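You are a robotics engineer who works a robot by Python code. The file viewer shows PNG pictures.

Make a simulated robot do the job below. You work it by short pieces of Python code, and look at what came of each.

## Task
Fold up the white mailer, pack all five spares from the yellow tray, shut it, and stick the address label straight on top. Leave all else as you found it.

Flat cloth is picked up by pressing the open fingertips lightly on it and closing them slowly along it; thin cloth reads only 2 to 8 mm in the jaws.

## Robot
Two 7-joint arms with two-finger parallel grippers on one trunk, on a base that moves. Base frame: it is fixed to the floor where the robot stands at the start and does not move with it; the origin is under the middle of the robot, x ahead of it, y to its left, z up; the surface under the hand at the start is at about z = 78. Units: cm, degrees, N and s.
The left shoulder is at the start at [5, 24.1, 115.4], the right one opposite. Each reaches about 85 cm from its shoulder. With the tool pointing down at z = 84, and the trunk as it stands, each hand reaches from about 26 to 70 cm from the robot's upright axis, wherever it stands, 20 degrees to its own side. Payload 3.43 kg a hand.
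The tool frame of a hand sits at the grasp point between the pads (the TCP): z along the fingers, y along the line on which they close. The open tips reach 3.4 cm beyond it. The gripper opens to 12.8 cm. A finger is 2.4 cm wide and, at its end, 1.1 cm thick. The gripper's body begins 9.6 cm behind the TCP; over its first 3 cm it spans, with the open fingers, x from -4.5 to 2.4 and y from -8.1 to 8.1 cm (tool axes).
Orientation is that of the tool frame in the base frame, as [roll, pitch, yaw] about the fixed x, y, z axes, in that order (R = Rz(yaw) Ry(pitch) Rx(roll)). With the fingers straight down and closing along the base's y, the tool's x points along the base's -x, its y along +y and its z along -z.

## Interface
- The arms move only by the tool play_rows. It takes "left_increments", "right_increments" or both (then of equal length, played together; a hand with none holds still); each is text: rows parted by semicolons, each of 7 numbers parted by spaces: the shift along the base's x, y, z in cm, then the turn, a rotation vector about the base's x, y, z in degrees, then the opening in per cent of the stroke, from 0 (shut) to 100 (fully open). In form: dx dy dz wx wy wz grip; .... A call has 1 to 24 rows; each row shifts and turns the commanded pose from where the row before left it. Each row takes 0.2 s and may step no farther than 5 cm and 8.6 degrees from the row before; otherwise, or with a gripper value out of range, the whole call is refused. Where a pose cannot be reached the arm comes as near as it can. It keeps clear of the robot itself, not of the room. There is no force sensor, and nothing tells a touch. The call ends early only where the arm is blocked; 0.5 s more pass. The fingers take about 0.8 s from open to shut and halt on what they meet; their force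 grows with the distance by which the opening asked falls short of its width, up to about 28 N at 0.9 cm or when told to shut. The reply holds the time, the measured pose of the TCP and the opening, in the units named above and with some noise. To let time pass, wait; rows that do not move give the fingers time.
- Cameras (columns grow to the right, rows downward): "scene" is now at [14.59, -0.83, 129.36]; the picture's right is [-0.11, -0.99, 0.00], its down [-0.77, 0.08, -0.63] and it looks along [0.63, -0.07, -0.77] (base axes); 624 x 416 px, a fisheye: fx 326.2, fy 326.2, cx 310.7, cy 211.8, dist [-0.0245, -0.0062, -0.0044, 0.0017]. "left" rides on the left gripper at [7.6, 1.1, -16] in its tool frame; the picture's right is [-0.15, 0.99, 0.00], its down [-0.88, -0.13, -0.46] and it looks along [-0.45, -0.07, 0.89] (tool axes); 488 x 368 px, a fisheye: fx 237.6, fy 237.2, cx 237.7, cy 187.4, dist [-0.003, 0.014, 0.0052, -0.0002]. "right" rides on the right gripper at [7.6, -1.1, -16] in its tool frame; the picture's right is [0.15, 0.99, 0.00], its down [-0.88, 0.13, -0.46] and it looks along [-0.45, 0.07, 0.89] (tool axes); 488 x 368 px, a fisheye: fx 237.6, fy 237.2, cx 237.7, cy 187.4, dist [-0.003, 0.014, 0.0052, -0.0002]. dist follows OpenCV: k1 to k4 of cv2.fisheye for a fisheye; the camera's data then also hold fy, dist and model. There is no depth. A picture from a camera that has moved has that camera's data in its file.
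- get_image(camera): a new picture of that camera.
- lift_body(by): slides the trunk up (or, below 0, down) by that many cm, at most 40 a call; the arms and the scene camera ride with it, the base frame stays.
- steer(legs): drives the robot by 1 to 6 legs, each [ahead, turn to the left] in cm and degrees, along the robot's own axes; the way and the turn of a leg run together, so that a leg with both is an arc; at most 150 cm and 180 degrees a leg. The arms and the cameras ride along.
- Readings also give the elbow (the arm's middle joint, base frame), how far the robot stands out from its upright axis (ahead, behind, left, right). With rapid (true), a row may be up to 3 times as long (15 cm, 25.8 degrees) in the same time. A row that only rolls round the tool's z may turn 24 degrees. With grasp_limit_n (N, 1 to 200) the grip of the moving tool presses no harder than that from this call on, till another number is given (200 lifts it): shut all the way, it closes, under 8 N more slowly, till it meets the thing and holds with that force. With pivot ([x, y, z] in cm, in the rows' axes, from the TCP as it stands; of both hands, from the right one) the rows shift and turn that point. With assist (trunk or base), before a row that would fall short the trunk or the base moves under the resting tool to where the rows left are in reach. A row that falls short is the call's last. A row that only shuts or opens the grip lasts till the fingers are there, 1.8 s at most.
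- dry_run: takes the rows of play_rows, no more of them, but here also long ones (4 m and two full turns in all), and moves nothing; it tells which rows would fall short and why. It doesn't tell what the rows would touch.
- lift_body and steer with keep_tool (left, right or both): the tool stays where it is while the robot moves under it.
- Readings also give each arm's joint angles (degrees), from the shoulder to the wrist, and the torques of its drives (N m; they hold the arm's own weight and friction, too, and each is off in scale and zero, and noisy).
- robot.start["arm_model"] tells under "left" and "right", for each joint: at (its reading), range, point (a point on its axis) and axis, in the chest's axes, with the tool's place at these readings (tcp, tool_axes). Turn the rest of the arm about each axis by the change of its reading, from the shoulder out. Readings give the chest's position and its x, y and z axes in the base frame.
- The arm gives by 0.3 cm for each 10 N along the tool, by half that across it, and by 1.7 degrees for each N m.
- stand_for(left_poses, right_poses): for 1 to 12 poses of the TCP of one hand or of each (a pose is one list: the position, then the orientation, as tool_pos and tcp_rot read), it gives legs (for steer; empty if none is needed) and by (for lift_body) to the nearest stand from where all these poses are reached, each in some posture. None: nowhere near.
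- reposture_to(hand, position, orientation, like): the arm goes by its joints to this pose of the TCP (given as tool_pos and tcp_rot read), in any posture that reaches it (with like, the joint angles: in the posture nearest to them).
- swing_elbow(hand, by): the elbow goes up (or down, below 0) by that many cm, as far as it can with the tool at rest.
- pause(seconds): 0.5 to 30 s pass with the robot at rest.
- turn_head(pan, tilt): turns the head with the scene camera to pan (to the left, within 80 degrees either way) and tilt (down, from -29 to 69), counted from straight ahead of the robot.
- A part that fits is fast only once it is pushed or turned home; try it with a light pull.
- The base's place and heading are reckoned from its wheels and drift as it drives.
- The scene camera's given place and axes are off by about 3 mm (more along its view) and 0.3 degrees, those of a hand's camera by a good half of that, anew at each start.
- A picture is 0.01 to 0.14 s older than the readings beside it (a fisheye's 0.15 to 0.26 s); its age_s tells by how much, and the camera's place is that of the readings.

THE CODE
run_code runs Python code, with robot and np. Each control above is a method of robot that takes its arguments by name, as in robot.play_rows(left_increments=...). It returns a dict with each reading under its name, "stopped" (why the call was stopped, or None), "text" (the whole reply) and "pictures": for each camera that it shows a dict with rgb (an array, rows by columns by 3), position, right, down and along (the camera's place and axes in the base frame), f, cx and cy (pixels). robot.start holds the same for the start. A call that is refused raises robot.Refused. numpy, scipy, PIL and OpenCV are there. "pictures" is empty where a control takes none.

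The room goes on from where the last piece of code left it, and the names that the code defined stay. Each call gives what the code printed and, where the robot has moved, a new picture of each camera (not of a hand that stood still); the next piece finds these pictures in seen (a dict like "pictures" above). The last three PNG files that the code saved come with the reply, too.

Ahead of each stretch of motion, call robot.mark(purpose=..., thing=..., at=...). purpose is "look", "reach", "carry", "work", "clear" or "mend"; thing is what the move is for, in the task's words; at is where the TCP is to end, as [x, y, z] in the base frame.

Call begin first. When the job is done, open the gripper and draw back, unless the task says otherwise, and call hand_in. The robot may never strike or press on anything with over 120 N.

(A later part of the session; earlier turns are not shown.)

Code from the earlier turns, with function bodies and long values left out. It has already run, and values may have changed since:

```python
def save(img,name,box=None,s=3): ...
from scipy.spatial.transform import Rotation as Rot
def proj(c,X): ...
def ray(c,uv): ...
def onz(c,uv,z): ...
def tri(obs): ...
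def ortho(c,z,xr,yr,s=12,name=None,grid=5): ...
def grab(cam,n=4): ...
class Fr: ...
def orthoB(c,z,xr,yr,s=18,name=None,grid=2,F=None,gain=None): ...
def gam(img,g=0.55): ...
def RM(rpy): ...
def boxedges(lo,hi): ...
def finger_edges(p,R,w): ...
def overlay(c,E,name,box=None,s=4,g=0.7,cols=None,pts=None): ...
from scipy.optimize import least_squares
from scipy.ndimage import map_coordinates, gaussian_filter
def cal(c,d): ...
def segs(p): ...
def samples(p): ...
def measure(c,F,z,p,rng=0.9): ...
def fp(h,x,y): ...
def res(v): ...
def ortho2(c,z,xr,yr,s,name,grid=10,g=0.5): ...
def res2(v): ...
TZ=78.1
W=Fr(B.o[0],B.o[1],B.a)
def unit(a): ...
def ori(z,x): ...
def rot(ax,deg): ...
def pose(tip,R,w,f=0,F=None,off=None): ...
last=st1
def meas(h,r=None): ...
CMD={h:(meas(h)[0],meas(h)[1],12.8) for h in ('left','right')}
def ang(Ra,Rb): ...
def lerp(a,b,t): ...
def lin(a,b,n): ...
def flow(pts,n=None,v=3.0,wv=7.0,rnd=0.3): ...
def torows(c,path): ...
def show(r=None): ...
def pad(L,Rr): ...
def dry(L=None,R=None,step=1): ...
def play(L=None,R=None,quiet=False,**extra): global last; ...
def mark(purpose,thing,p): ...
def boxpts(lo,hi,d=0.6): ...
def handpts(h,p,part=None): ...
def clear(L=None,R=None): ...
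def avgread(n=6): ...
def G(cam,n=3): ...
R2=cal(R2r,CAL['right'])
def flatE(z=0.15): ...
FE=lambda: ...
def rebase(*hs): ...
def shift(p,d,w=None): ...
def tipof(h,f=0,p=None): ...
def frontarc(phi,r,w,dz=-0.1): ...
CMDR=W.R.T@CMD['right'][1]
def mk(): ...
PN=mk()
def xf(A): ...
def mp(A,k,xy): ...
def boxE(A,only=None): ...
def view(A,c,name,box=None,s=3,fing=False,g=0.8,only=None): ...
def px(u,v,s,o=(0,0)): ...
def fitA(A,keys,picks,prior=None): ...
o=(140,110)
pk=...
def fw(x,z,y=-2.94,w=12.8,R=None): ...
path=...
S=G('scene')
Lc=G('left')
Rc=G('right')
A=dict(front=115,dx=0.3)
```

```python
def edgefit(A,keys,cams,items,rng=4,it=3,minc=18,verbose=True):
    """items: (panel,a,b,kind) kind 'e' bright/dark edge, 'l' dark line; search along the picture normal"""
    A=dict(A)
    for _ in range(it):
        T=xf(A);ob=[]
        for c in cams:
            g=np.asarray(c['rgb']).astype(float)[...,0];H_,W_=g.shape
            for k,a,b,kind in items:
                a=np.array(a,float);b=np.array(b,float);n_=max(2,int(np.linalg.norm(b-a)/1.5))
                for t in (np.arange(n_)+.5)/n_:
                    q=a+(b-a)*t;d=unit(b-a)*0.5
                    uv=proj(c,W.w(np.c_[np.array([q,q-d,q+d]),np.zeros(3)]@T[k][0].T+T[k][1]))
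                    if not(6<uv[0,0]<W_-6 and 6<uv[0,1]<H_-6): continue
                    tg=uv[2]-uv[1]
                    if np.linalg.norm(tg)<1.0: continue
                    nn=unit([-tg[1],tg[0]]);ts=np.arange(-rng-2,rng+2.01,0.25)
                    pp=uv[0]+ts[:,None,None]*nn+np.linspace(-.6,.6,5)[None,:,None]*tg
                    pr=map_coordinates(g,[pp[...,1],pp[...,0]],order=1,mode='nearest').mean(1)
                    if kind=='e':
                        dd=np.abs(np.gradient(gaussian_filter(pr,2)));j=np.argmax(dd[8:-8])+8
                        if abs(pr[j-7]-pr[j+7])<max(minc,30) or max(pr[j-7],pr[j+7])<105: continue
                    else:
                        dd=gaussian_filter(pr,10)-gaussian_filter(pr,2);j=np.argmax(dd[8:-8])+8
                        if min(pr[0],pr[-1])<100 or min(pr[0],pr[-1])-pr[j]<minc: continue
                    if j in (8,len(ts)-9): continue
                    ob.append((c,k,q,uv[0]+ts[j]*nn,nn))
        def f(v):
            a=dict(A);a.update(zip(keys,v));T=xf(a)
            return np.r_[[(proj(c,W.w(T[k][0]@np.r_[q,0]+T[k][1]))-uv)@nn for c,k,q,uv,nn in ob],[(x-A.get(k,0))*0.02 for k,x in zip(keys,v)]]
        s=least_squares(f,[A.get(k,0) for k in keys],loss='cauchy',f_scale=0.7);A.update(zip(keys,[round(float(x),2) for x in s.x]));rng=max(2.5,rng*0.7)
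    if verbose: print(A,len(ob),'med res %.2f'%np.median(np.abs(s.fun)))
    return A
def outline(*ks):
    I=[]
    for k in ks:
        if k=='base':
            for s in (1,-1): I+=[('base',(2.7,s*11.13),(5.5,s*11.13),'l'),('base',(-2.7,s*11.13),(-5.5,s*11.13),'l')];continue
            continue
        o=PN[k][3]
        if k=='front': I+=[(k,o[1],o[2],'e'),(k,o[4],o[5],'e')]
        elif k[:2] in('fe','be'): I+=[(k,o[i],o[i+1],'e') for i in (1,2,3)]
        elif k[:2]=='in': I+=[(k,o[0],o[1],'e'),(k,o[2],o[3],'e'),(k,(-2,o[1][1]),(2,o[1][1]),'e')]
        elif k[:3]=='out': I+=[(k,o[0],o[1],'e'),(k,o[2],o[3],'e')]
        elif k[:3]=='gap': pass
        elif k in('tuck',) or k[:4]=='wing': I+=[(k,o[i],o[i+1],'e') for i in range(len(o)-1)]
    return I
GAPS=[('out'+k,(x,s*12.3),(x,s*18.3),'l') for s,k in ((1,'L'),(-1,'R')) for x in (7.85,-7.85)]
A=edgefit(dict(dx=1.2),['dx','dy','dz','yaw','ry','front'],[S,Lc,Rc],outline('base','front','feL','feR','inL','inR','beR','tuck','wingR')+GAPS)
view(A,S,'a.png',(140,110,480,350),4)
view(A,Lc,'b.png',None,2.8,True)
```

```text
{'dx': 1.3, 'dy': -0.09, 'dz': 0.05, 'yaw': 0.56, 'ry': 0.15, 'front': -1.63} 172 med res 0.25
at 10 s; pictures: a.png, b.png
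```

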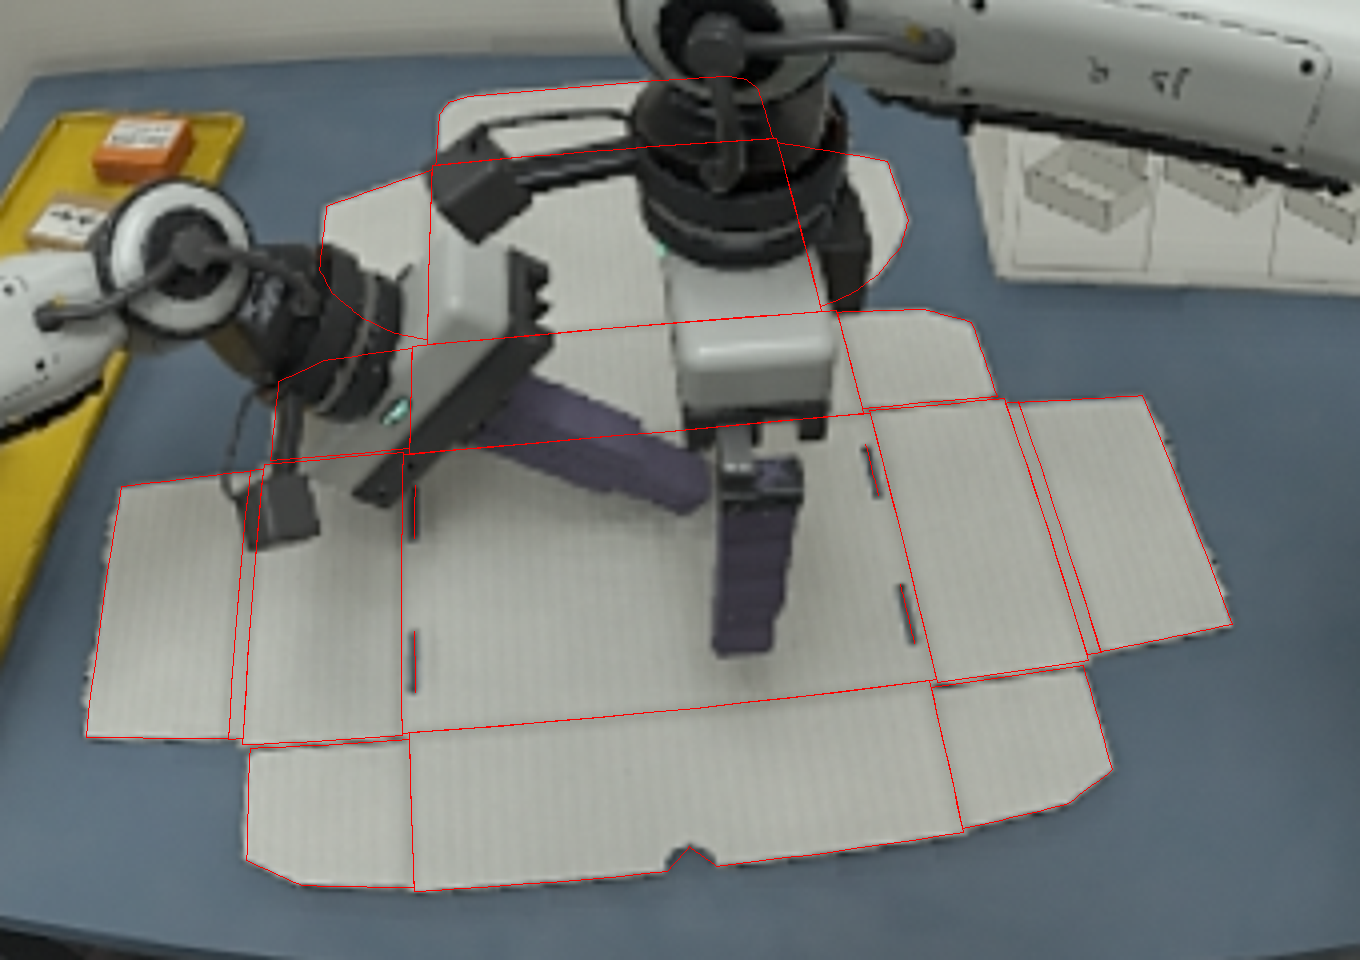

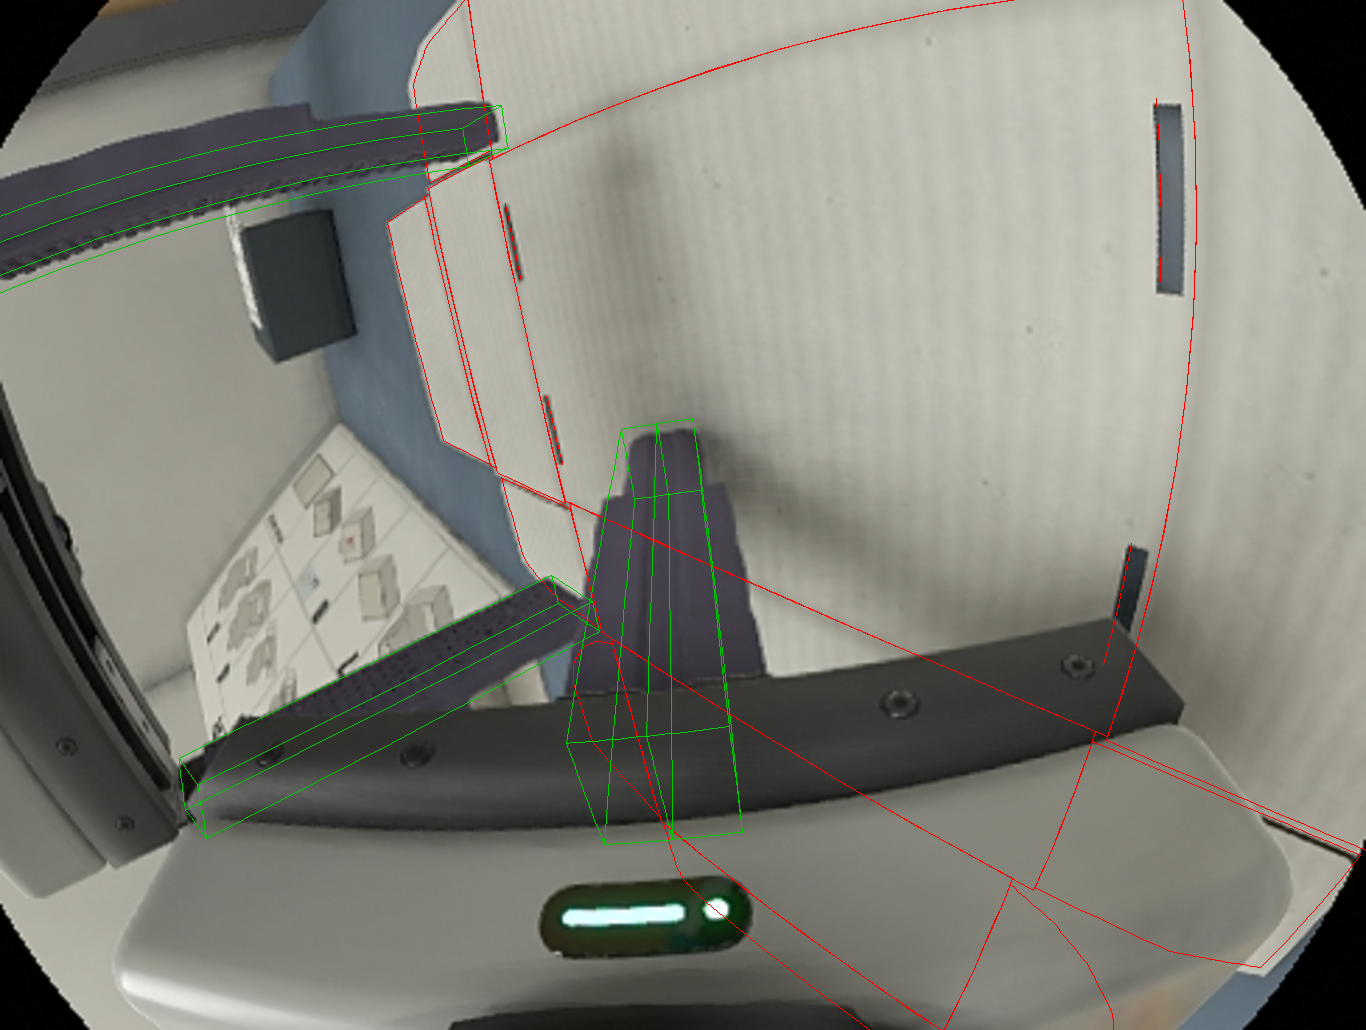

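```python
AM=robot.start['arm_model']
def fk(h,q):
    m=AM[h];Rm=np.eye(3);t=np.zeros(3);pts=[];axs=[]
    for a0,a,p,ax in zip(m['at'],q,m['point'],m['axis']):
        p=np.array(p);ax=unit(ax);pts.append(Rm@p+t);axs.append(Rm@ax)
        Rj=Rot.from_rotvec(np.radians(a-a0)*ax).as_matrix();t=t+Rm@(p-Rj@p);Rm=Rm@Rj
    return Rm@np.array(m['tcp'])+t,Rm@np.array(m['tool_axes']).T,np.array(pts),np.array(axs)
def force(h,q,dt,off):
    p,R_,pts,axs=fk(h,q);x=p+R_@np.array(off)
    J=np.cross(axs,(x-pts)/100);w=np.array([1,1,1,1.5,5,5,5.])
    F=np.linalg.lstsq(J*w[:,None],dt*w,rcond=None)[0];return F,dt-J@F
qL=[64,27.5,-84,78,-69,44,-150];t0=np.array([15.89,-0.05,6.34,2.5,0.37,-0.27,0.05])
for t in ([12.57,0.37,5.19,1.26,0.04,-0.02,-0.13],[9.53,-0.42,2.75,2.3,0.1,1.19,-0.03],[11.39,-1.89,4.16,2.01,0.2,0.56,-0.08]):
    print('L',force('left',qL,np.array(t)-t0,[0,1.1,3.4]))
t0=np.array([12.43,-0.49,4.43,1.7,0.01,0.02,0.18])
for t in ([10.2,-1.63,3.61,1.01,0.28,-0.19,0.17],[14.63,-0.26,5.6,-1.74,-1.22,-0.2,0.18]):
    print('R',force('right',[77,26,-92,112,-106,87,-3],np.array(t)-t0,[0,-6.4,3.4]))
```

```text
L (array([ 0.52, -1.3 , -4.87]), array([-1.27,  0.4 ,  0.73, -0.53,  0.16, -0.02, -0.18]))
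L (array([-3.45, -1.75, -8.09]), array([-1.38,  0.5 ,  0.79, -0.46,  0.16, -0.03, -0.12]))
L (array([-1.6 , -3.45, -6.87]), array([-0.76, -0.32,  0.94, -0.78,  0.11,  0.05, -0.15]))
R (array([-1.62,  0.95, -4.66]), array([-0.42, -0.73,  0.53, -0.89,  0.06,  0.03, -0.07]))
R (array([5.31, 0.48, 0.31]), array([ 0.22, -0.53, -0.07, -1.9 ,  0.19, -0.01, -0.03]))
at 10 s; pictures: none, as the robot has not moved
```

```python
def toW(c,uv,z=0): return W.l(onz(c,np.array(uv,float),TZ+z))
print(toW(Rc,[px(228,120,2.8),px(212,280,2.8),px(210,400,2.8),px(218,520,2.8)],-0.05))
print(toW(R2,[px(195,130,3.6,(100,0)),px(150,320,3.6,(100,0)),px(125,500,3.6,(100,0))],-0.05))
def tiltR(th): return rot('y',-th)@ori([0,0,-1],[0,1,0])
Ld=shift(CMD['left'],[-7.3,0,-0.1])
Rd=pose([-22.0,-3,0.0],tiltR(18),12.8,off=[0,-6.4,1.4])
pL=lin(CMD['left'],CMD['left'],1)+flow([CMD['left'],Ld],8)
pR=flow([CMD['right'],pose([-14,-3.3,6],tiltR(8),12.8,-1),pose([-22.6,-3,3.5],tiltR(18),12.8,-1),Rd],12)
clear(pL,pR);dry(pL,pR);
```

```text
[[-17.12   7.49  -0.05]
 [-17.82   1.04  -0.05]
 [-18.38  -4.18  -0.05]
 [-18.94 -10.1   -0.05]]
[[-17.35   7.41  -0.05]
 [-18.1    2.78  -0.05]
 [-18.69  -1.85  -0.05]]
hand-hand [1.9 2.3 2.8 3.4 3.8 4.1 4.6 5.3 6.  5.4 4.6 4.3] body over table L 3.5 R 9.0
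every row is in reach
at 10 s; pictures: scene
```

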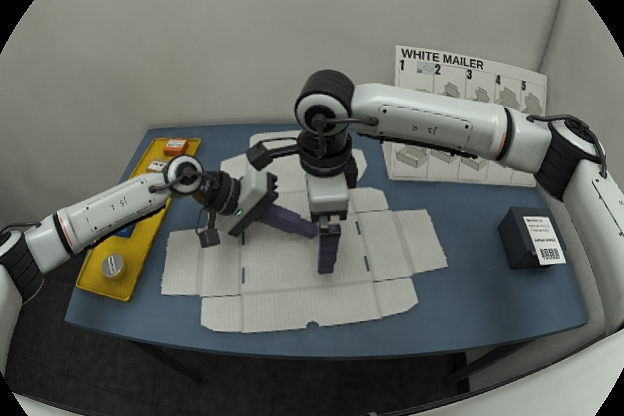

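```python
mark('mend','white mailer: front wall over the table edge',Rd)
play(pL,pR);print(tipof('right',-1))
S=G('scene');Lc=G('left');Rc=G('right')
ALL=outline('base','front','feL','feR','inL','inR','beR','tuck','wingR','wingL')+GAPS
A=edgefit(dict(dx=-5.7,yaw=0.5),['dx','dy','dz','yaw'],[S,Rc],ALL,rng=6,it=4)
view(A,S,'a.png',(140,130,480,380),4)
view(A,Rc,'b.png',None,2.8,True)
```

```text
left tip [-2.53 -2.57  0.86] err [ 0.11 -0.08  0.39] [-0.6 -0.1  0.3] w 0.00/0.00 q [  64   35  -91   97  -78   34 -137] tq [ 9.78 -0.28  3.73  2.95  0.23  0.58  0.  ] elb [-16.72  43.44  25.42]
right tip [-15.38  -3.16  -0.12] err [-0.09 -0.17 -0.2 ] [ 0.1  -0.1   0.18] w 12.80/12.80 q [  74   22 -106  135 -132   94   26] tq [ 9.43 -1.26  3.66  2.48 -0.23  0.1   0.18] elb [-12.37 -30.59  28.79]
t 13.1 stopped None chest z 115.56
[-21.47  -3.17  -2.11]
{'dx': -5.12, 'yaw': -0.4, 'dy': -0.25, 'dz': -0.11} 137 med res 0.27
at 13 s; pictures: scene, right, left, a.png, b.png
```

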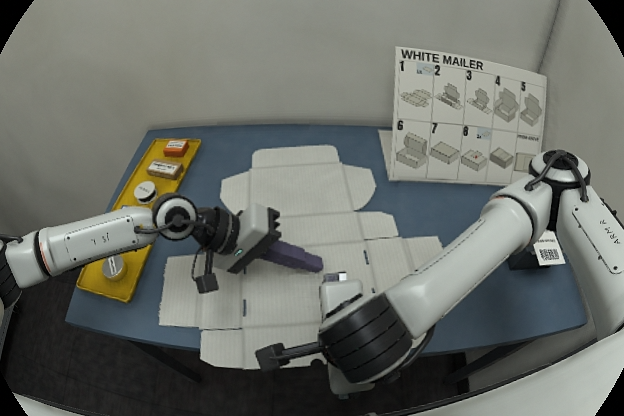

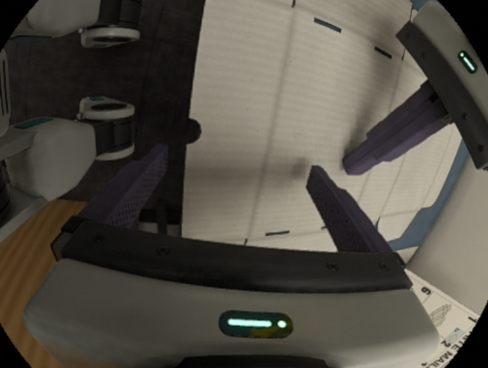

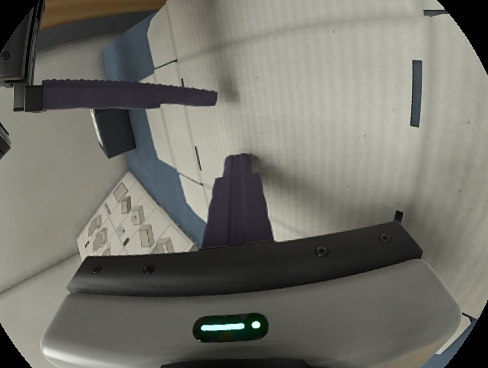

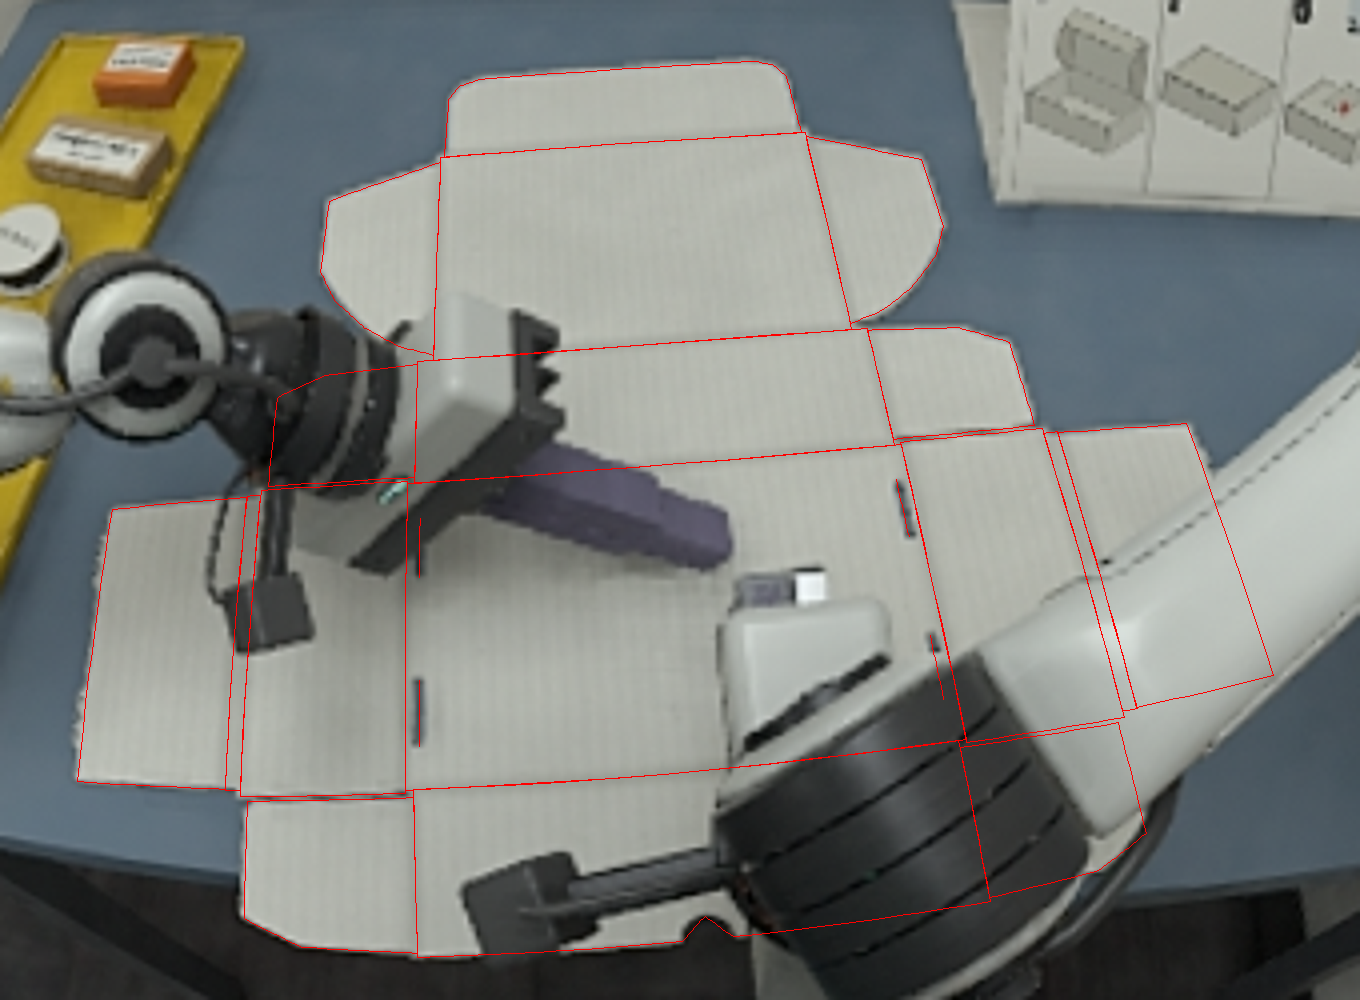

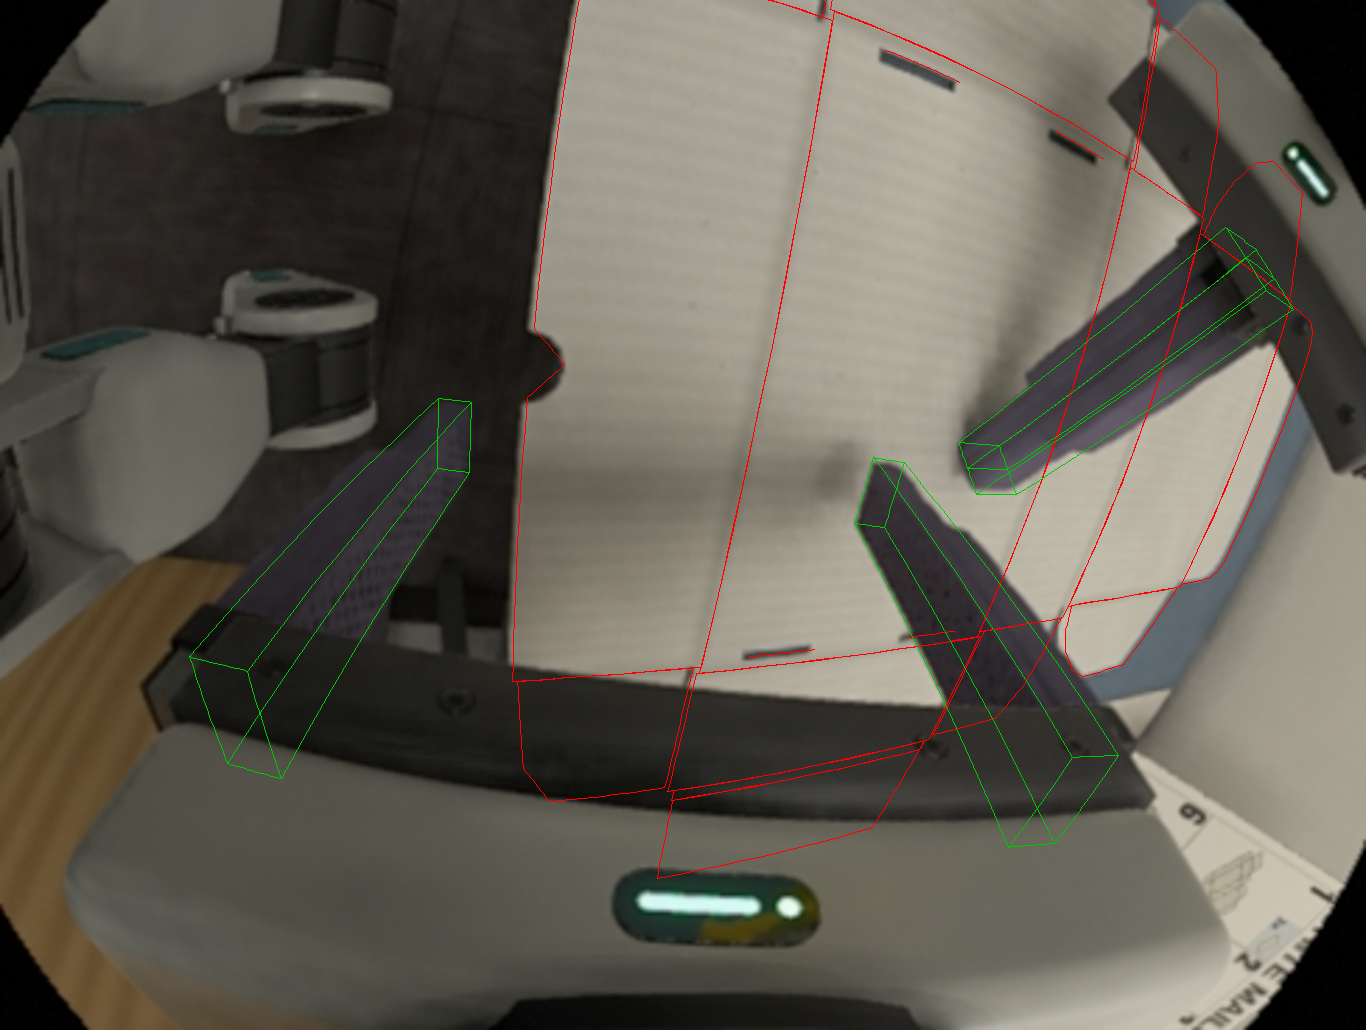

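```python
XC=-12.73
def fa(phi,r,th=18,zo=1.95,y=-3): return pose([XC-r*np.cos(np.radians(phi)),y,r*np.sin(np.radians(phi))+0.15],tiltR(th),12.8,off=[0,-6.4,zo])
pR=lin(CMD['right'],fa(0,7.3),3)+[fa(*q) for q in ((3,6.75),(9,6.45),(17,6.35),(27,6.35),(38,6.35))]
pL=lin(CMD['left'],shift(CMD['left'],[0,0,-1.0]),2)
mark('work','white mailer: front wall',pR[-1])
play(pL,pR);print(tipof('right',-1))
S=G('scene');Lc=G('left');Rc=G('right')
A=edgefit(dict(A,front=33),['dx','dy','dz','yaw','ry','front'],[S,Rc],outline('base','front','feL','inL','beR','tuck','wingR','wingL'),rng=6,it=4)
view(A,S,'a.png',(140,130,480,380),4)
view(A,Rc,'b.png',None,2.8,True)
```

```text
left tip [-2.2  -2.68  0.89] err [ 0.41 -0.16  1.39] [-1.4  -0.81  0.49] w 0.00/0.00 q [  63   35  -91   96  -78   34 -139] tq [ 1.81  0.7  -3.02  1.13 -0.66  2.42  0.09] elb [-16.81  43.65  25.33]
right tip [-11.99  -3.12   4.62] err [-0.73 -0.12 -0.02] [-0.1   1.1   0.48] w 12.80/12.80 q [  80   25  -98  133 -120   93   18] tq [13.4  -0.22  5.38 -2.54 -2.2   0.22  0.3 ] elb [-11.98 -32.21  32.05]
t 15.1 stopped None chest z 115.43
[-18.11  -3.17   2.76]
{'dx': -5.04, 'yaw': -0.24, 'dy': -0.42, 'dz': 0.44, 'front': 34.16, 'ry': 0.11} 115 med res 0.31
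at 15 s; pictures: scene, right, a.png, b.png
```

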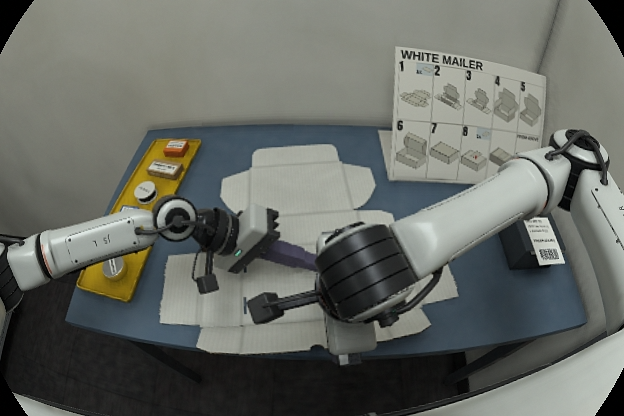

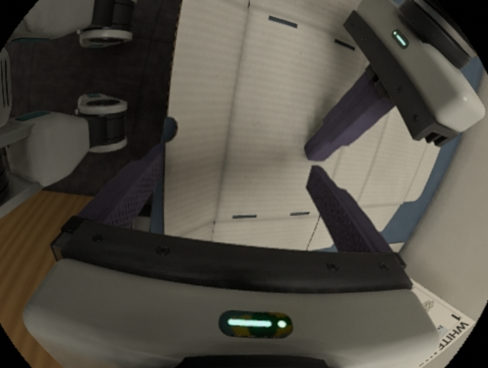

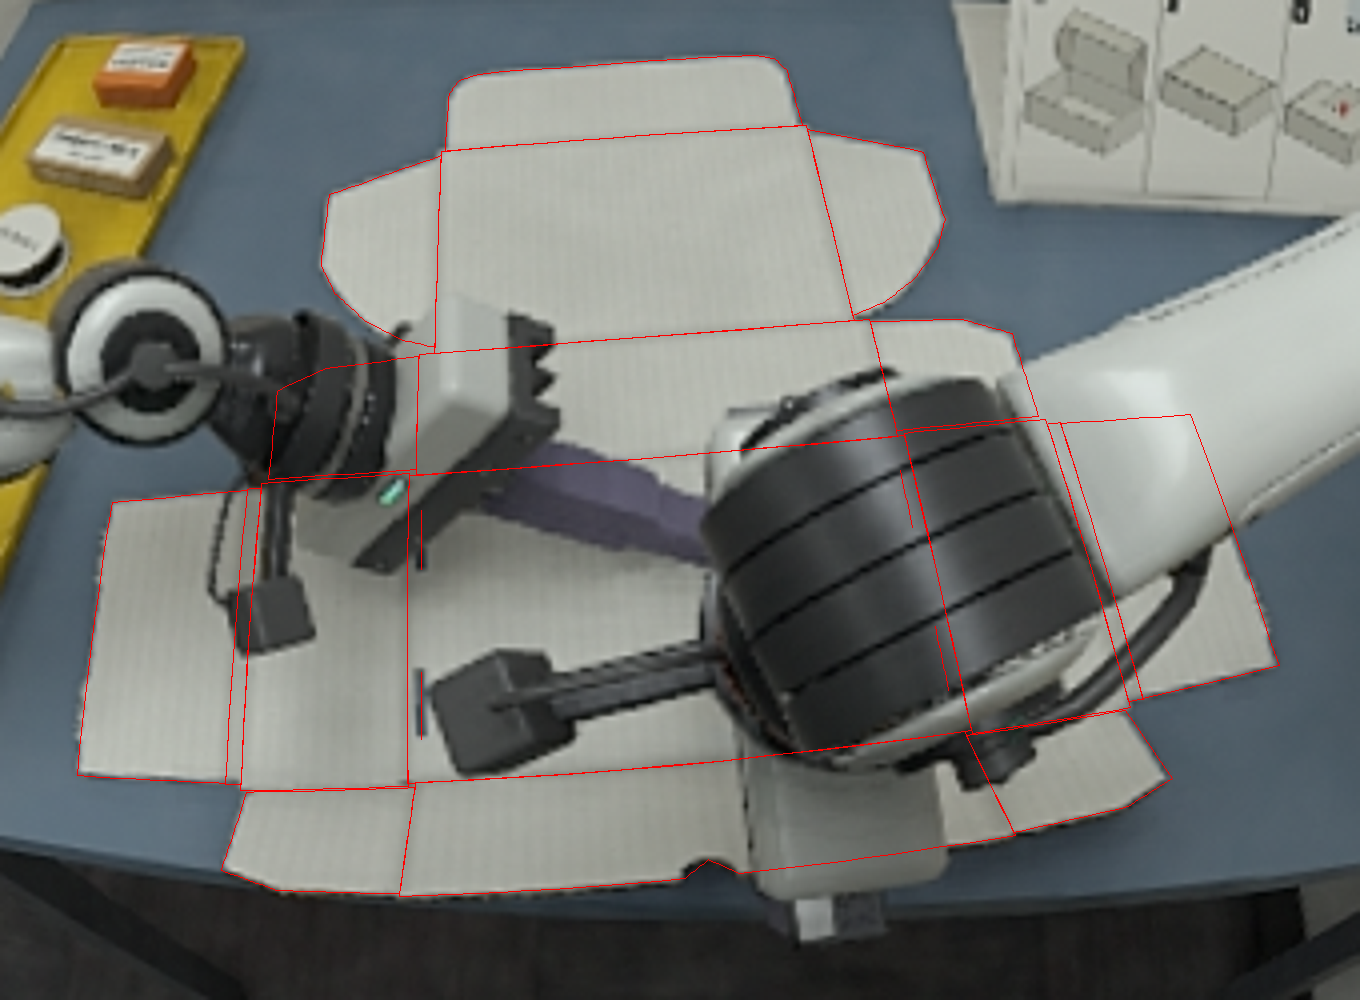

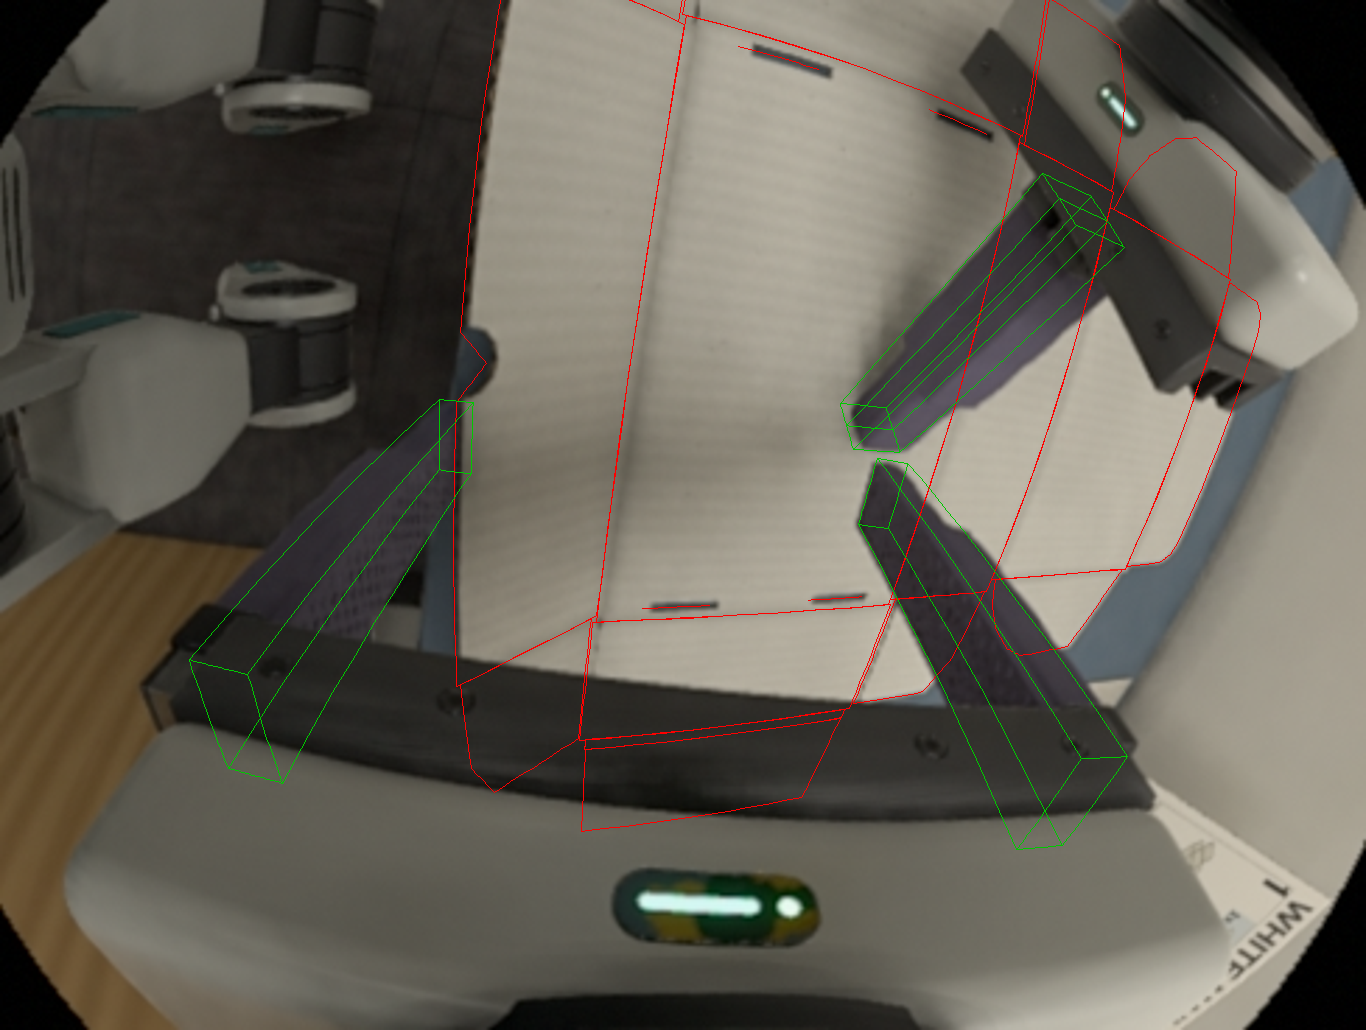

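```python
print(force('right',last['right_joint angles'],np.array(last['right_joint torques'])-np.array([11.5,-0.9,4.3,1.5,-0.1,0.05,0.18]),[0,-6.4,1.95]))
XC=-12.55
pR=[fa(50,6.35),fa(62,6.35),fa(74,6.35)]+[fa(a,5.0,18,3.4) for a in (83,96,109,122,130)]
clear(None,pR)
play(None,pR);print(tipof('right',-1))
S=G('scene');Lc=G('left');Rc=G('right')
A=edgefit(dict(A,front=118,dz=0,ry=0,dx=-4.7),['dx','dy','yaw','front'],[S],outline('base','front','feL','feR','inL','inR','beR','tuck','wingR','wingL'),rng=6,it=4)
view(A,S,'a.png',(140,130,480,380),4)
view(A,Rc,'b.png',None,2.8,True)
```

```text
(array([ 8.5 ,  2.05, -5.5 ]), array([ 0.29, -0.39,  0.48, -0.98,  0.13, -0.01, -0.01]))
hand-hand [4.2 4.8 4.8 4.8 4.8 4.8 4.8 4.8] body over table L 2.5 R 14.5
left tip [-2.19 -2.69  0.89] err [ 0.41 -0.16  1.38] [-1.5  -0.71  0.59] w 0.00/0.00 q [  63   35  -91   96  -78   34 -139] tq [ 2.3   1.29 -3.16  0.65 -0.69  2.54 -0.01] elb [-16.81  43.65  25.33]
right tip [-3.62 -3.21  6.16] err [-0.34 -0.21  0.21] [-0.    0.5   0.18] w 12.80/12.80 q [  83   27  -94  119 -116   88    3] tq [11.47 -1.76  3.94 -0.54 -0.76 -0.51  0.27] elb [-12.11 -33.25  33.94]
t 17.0 stopped None chest z 115.43
[-9.73 -3.23  4.23]
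{'dx': -4.74, 'yaw': -0.29, 'dy': -0.39, 'dz': 0, 'front': 123.61, 'ry': 0} 61 med res 0.24
at 17 s; pictures: scene, right, a.png, b.png
```

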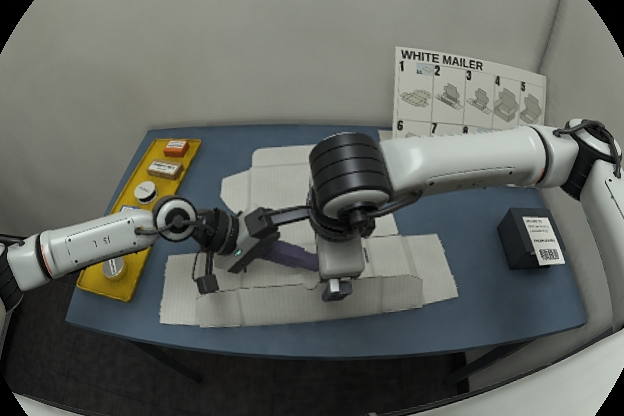

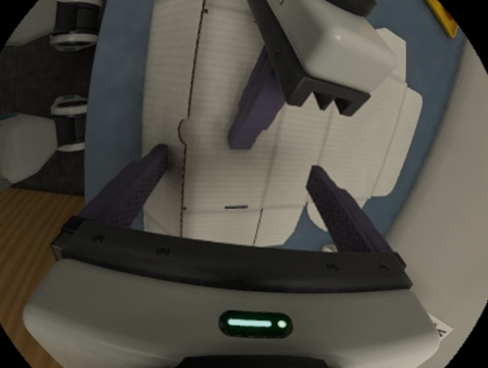

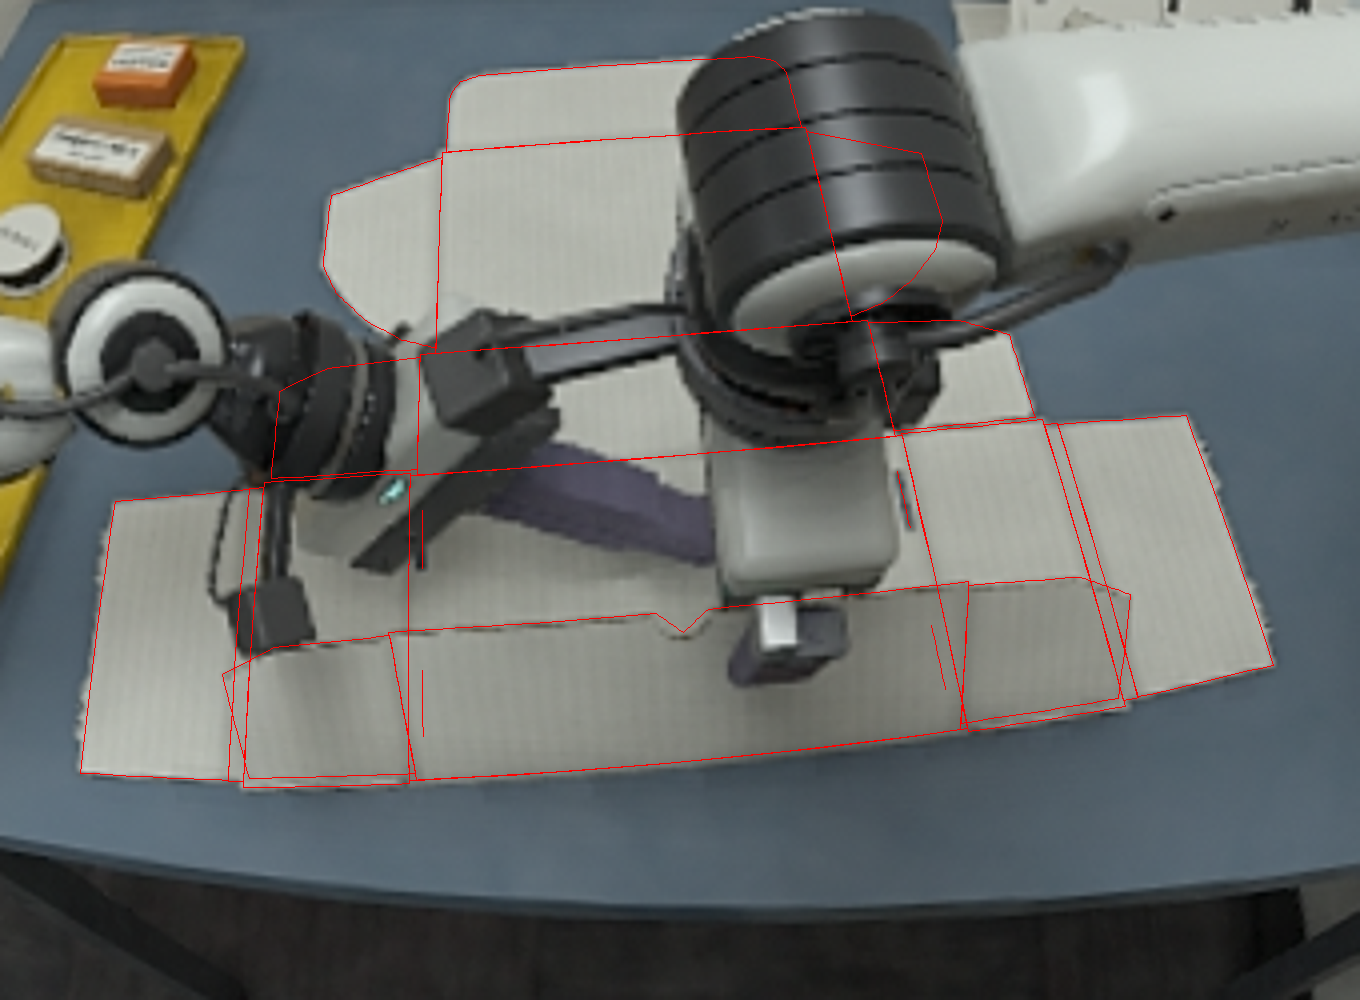

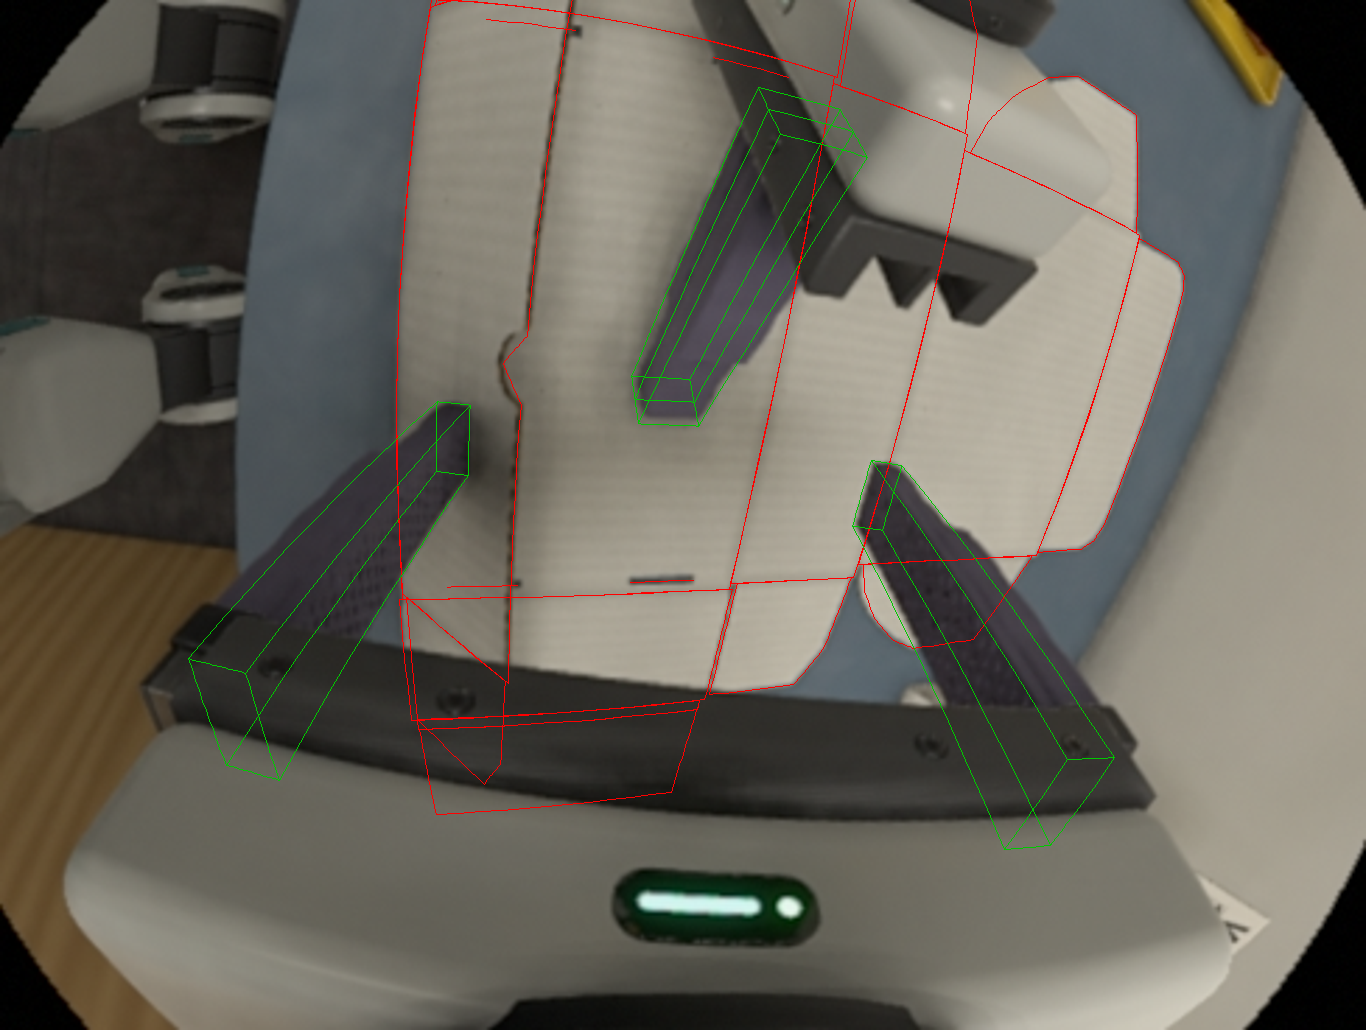

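```python
e=pose([-14.4,-7.5,4.8],tiltR(12),12.8,-1)
pR=flow([CMD['right'],pose([-12.3,-3.6,5.0],tiltR(16),12.8,-1),e],4)
mark('reach','white mailer: front right ear',e)
play(None,pR);print(tipof('right',-1))
S=G('scene');Lc=G('left');Rc=G('right')
A=edgefit(dict(A,front=92),['front'],[S,Rc],outline('front','feL','feR'),rng=10,it=5)
view(A,S,'a.png',(140,130,480,380),4)
view(A,Rc,'b.png',None,2.8,True)
```

```text
left tip [-2.2  -2.7   0.89] err [ 0.4  -0.17  1.38] [-1.5  -0.71  0.59] w 0.00/0.00 q [  63   35  -91   96  -78   34 -138] tq [ 2.14  0.89 -3.03  0.51 -0.69  2.49 -0.01] elb [-17.07  43.61  25.15]
right tip [-8.18 -7.67  6.06] err [-0.06 -0.18 -0.08] [ 0.1  -0.2   0.28] w 12.80/12.80 q [  84   37  -94  129 -111   88    3] tq [10.62 -1.37  4.11  0.21 -0.26 -0.05  0.07] elb [-14.57 -37.87  34.3 ]
t 18.9 stopped None chest z 115.25
[-14.44  -7.7    4.7 ]
{'dx': -4.74, 'yaw': -0.29, 'dy': -0.39, 'dz': 0, 'front': 85.91, 'ry': 0} 6 med res 0.01
at 19 s; pictures: scene, right, a.png, b.png
```

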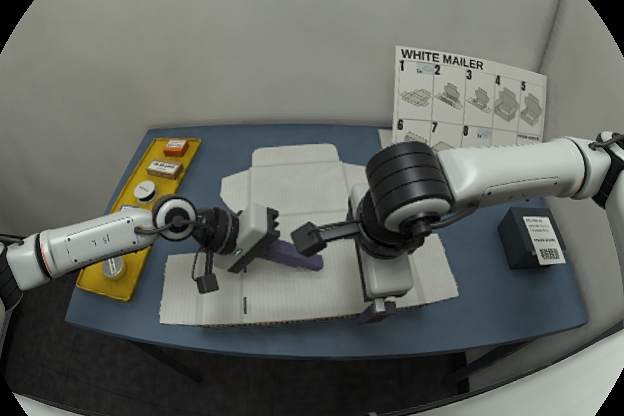

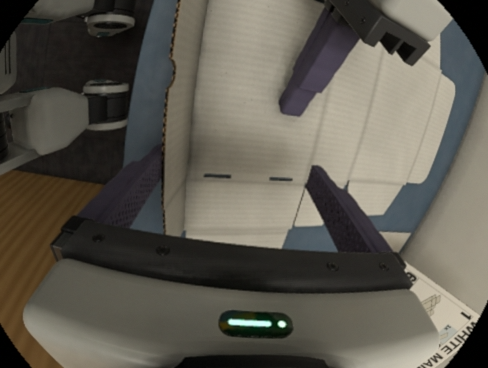

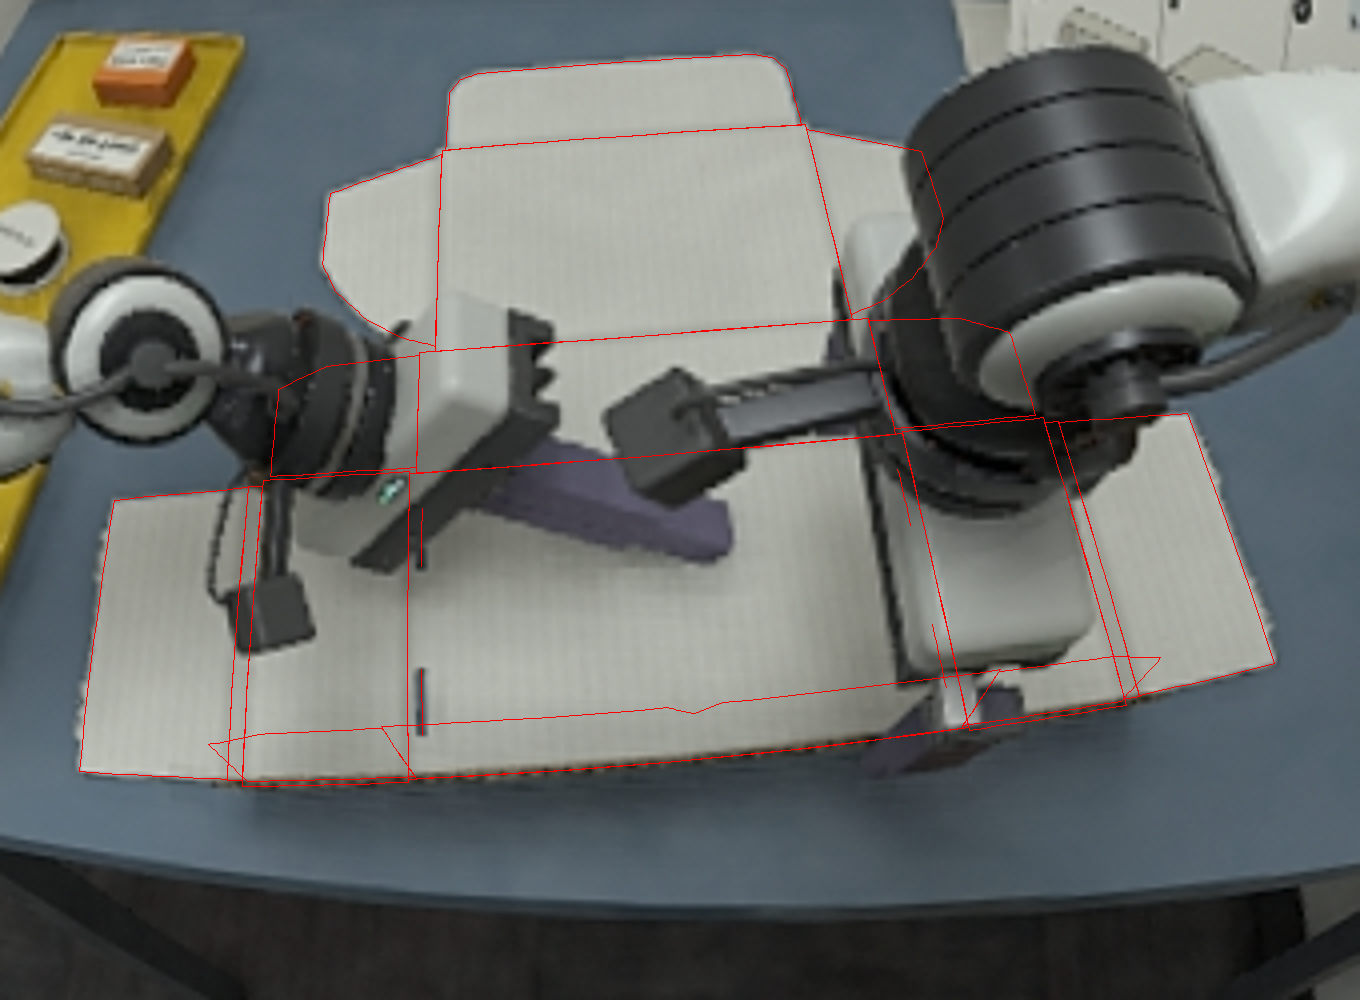

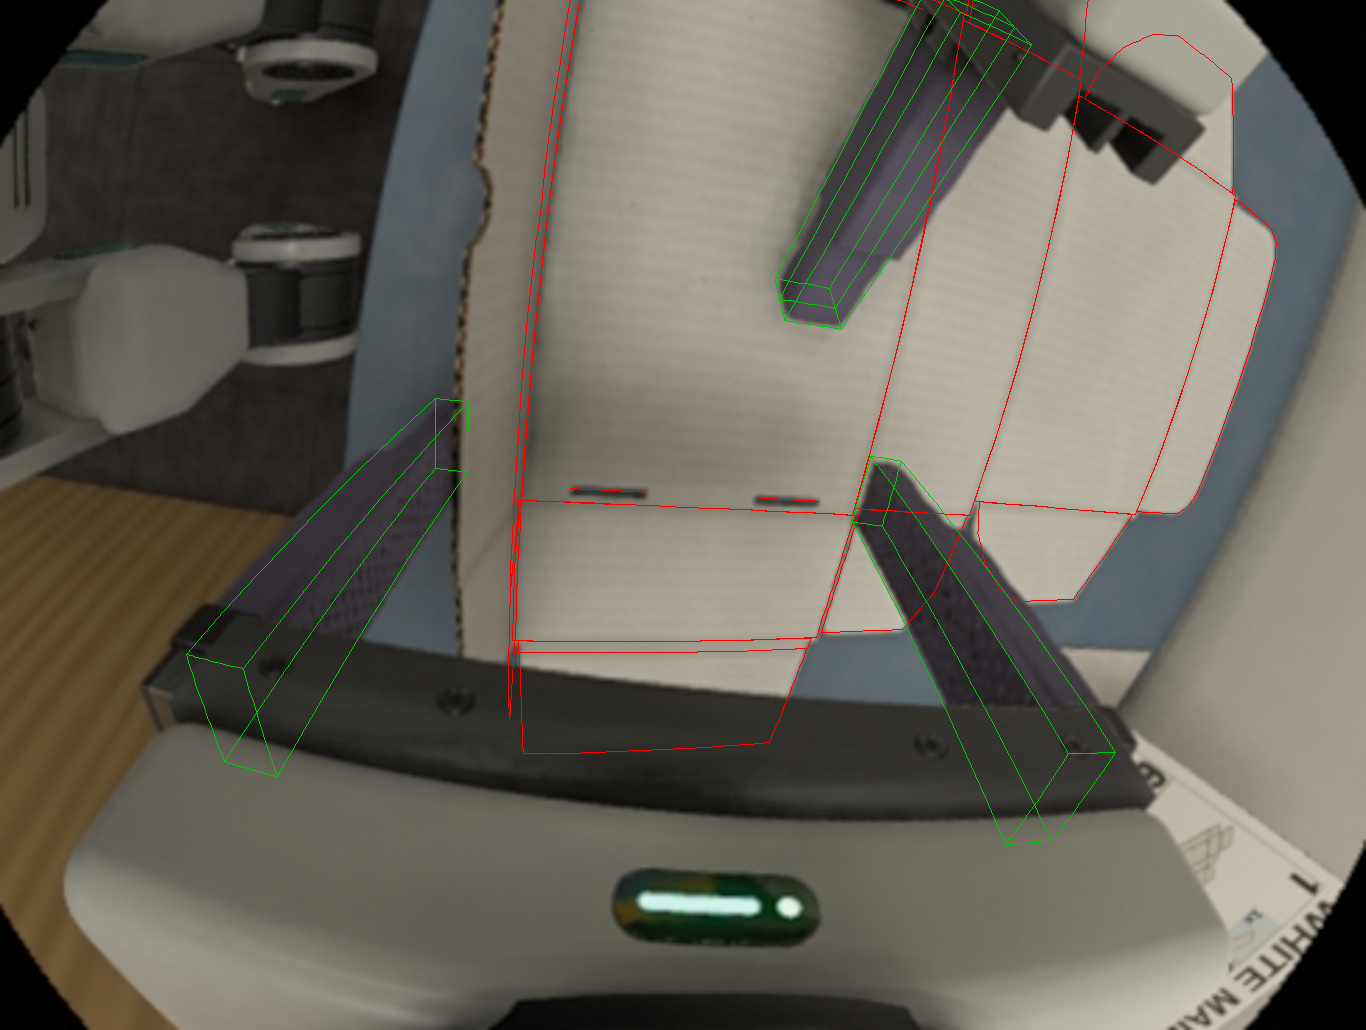

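```python
A=fitA(dict(A,front=70),['front'],[(Rc,'front',(-14.87,1.0),px(476,157,2.8)),(Rc,'front',(-14.87,-1.0),px(471,248,2.8)),(Rc,'front',(-14.87,-11.42),px(457,592,2.8))])
e=mp(A,'front',(-14.87,-7.3));m=meas('right');print(e,m[1].T@(W.w(e)-m[0]))
def zoom(c,A,name,box,s,fing=True,g=0.8): view(A,c,name,box,s,fing,g)
zoom(Rc,A,'a.png',(110,100,230,240),8)
save(gam(Rc['rgb'],0.7),'b.png',(110,100,230,240),8)
```

```text
{'dx': -4.74, 'yaw': -0.29, 'dy': -0.39, 'dz': 0, 'front': 72.21, 'ry': 0} res [2.8 2.8 2.7]
[-14.6   -7.64   6.96] [ 0.06 -6.08  1.16]
at 19 s; pictures: a.png, b.png
```

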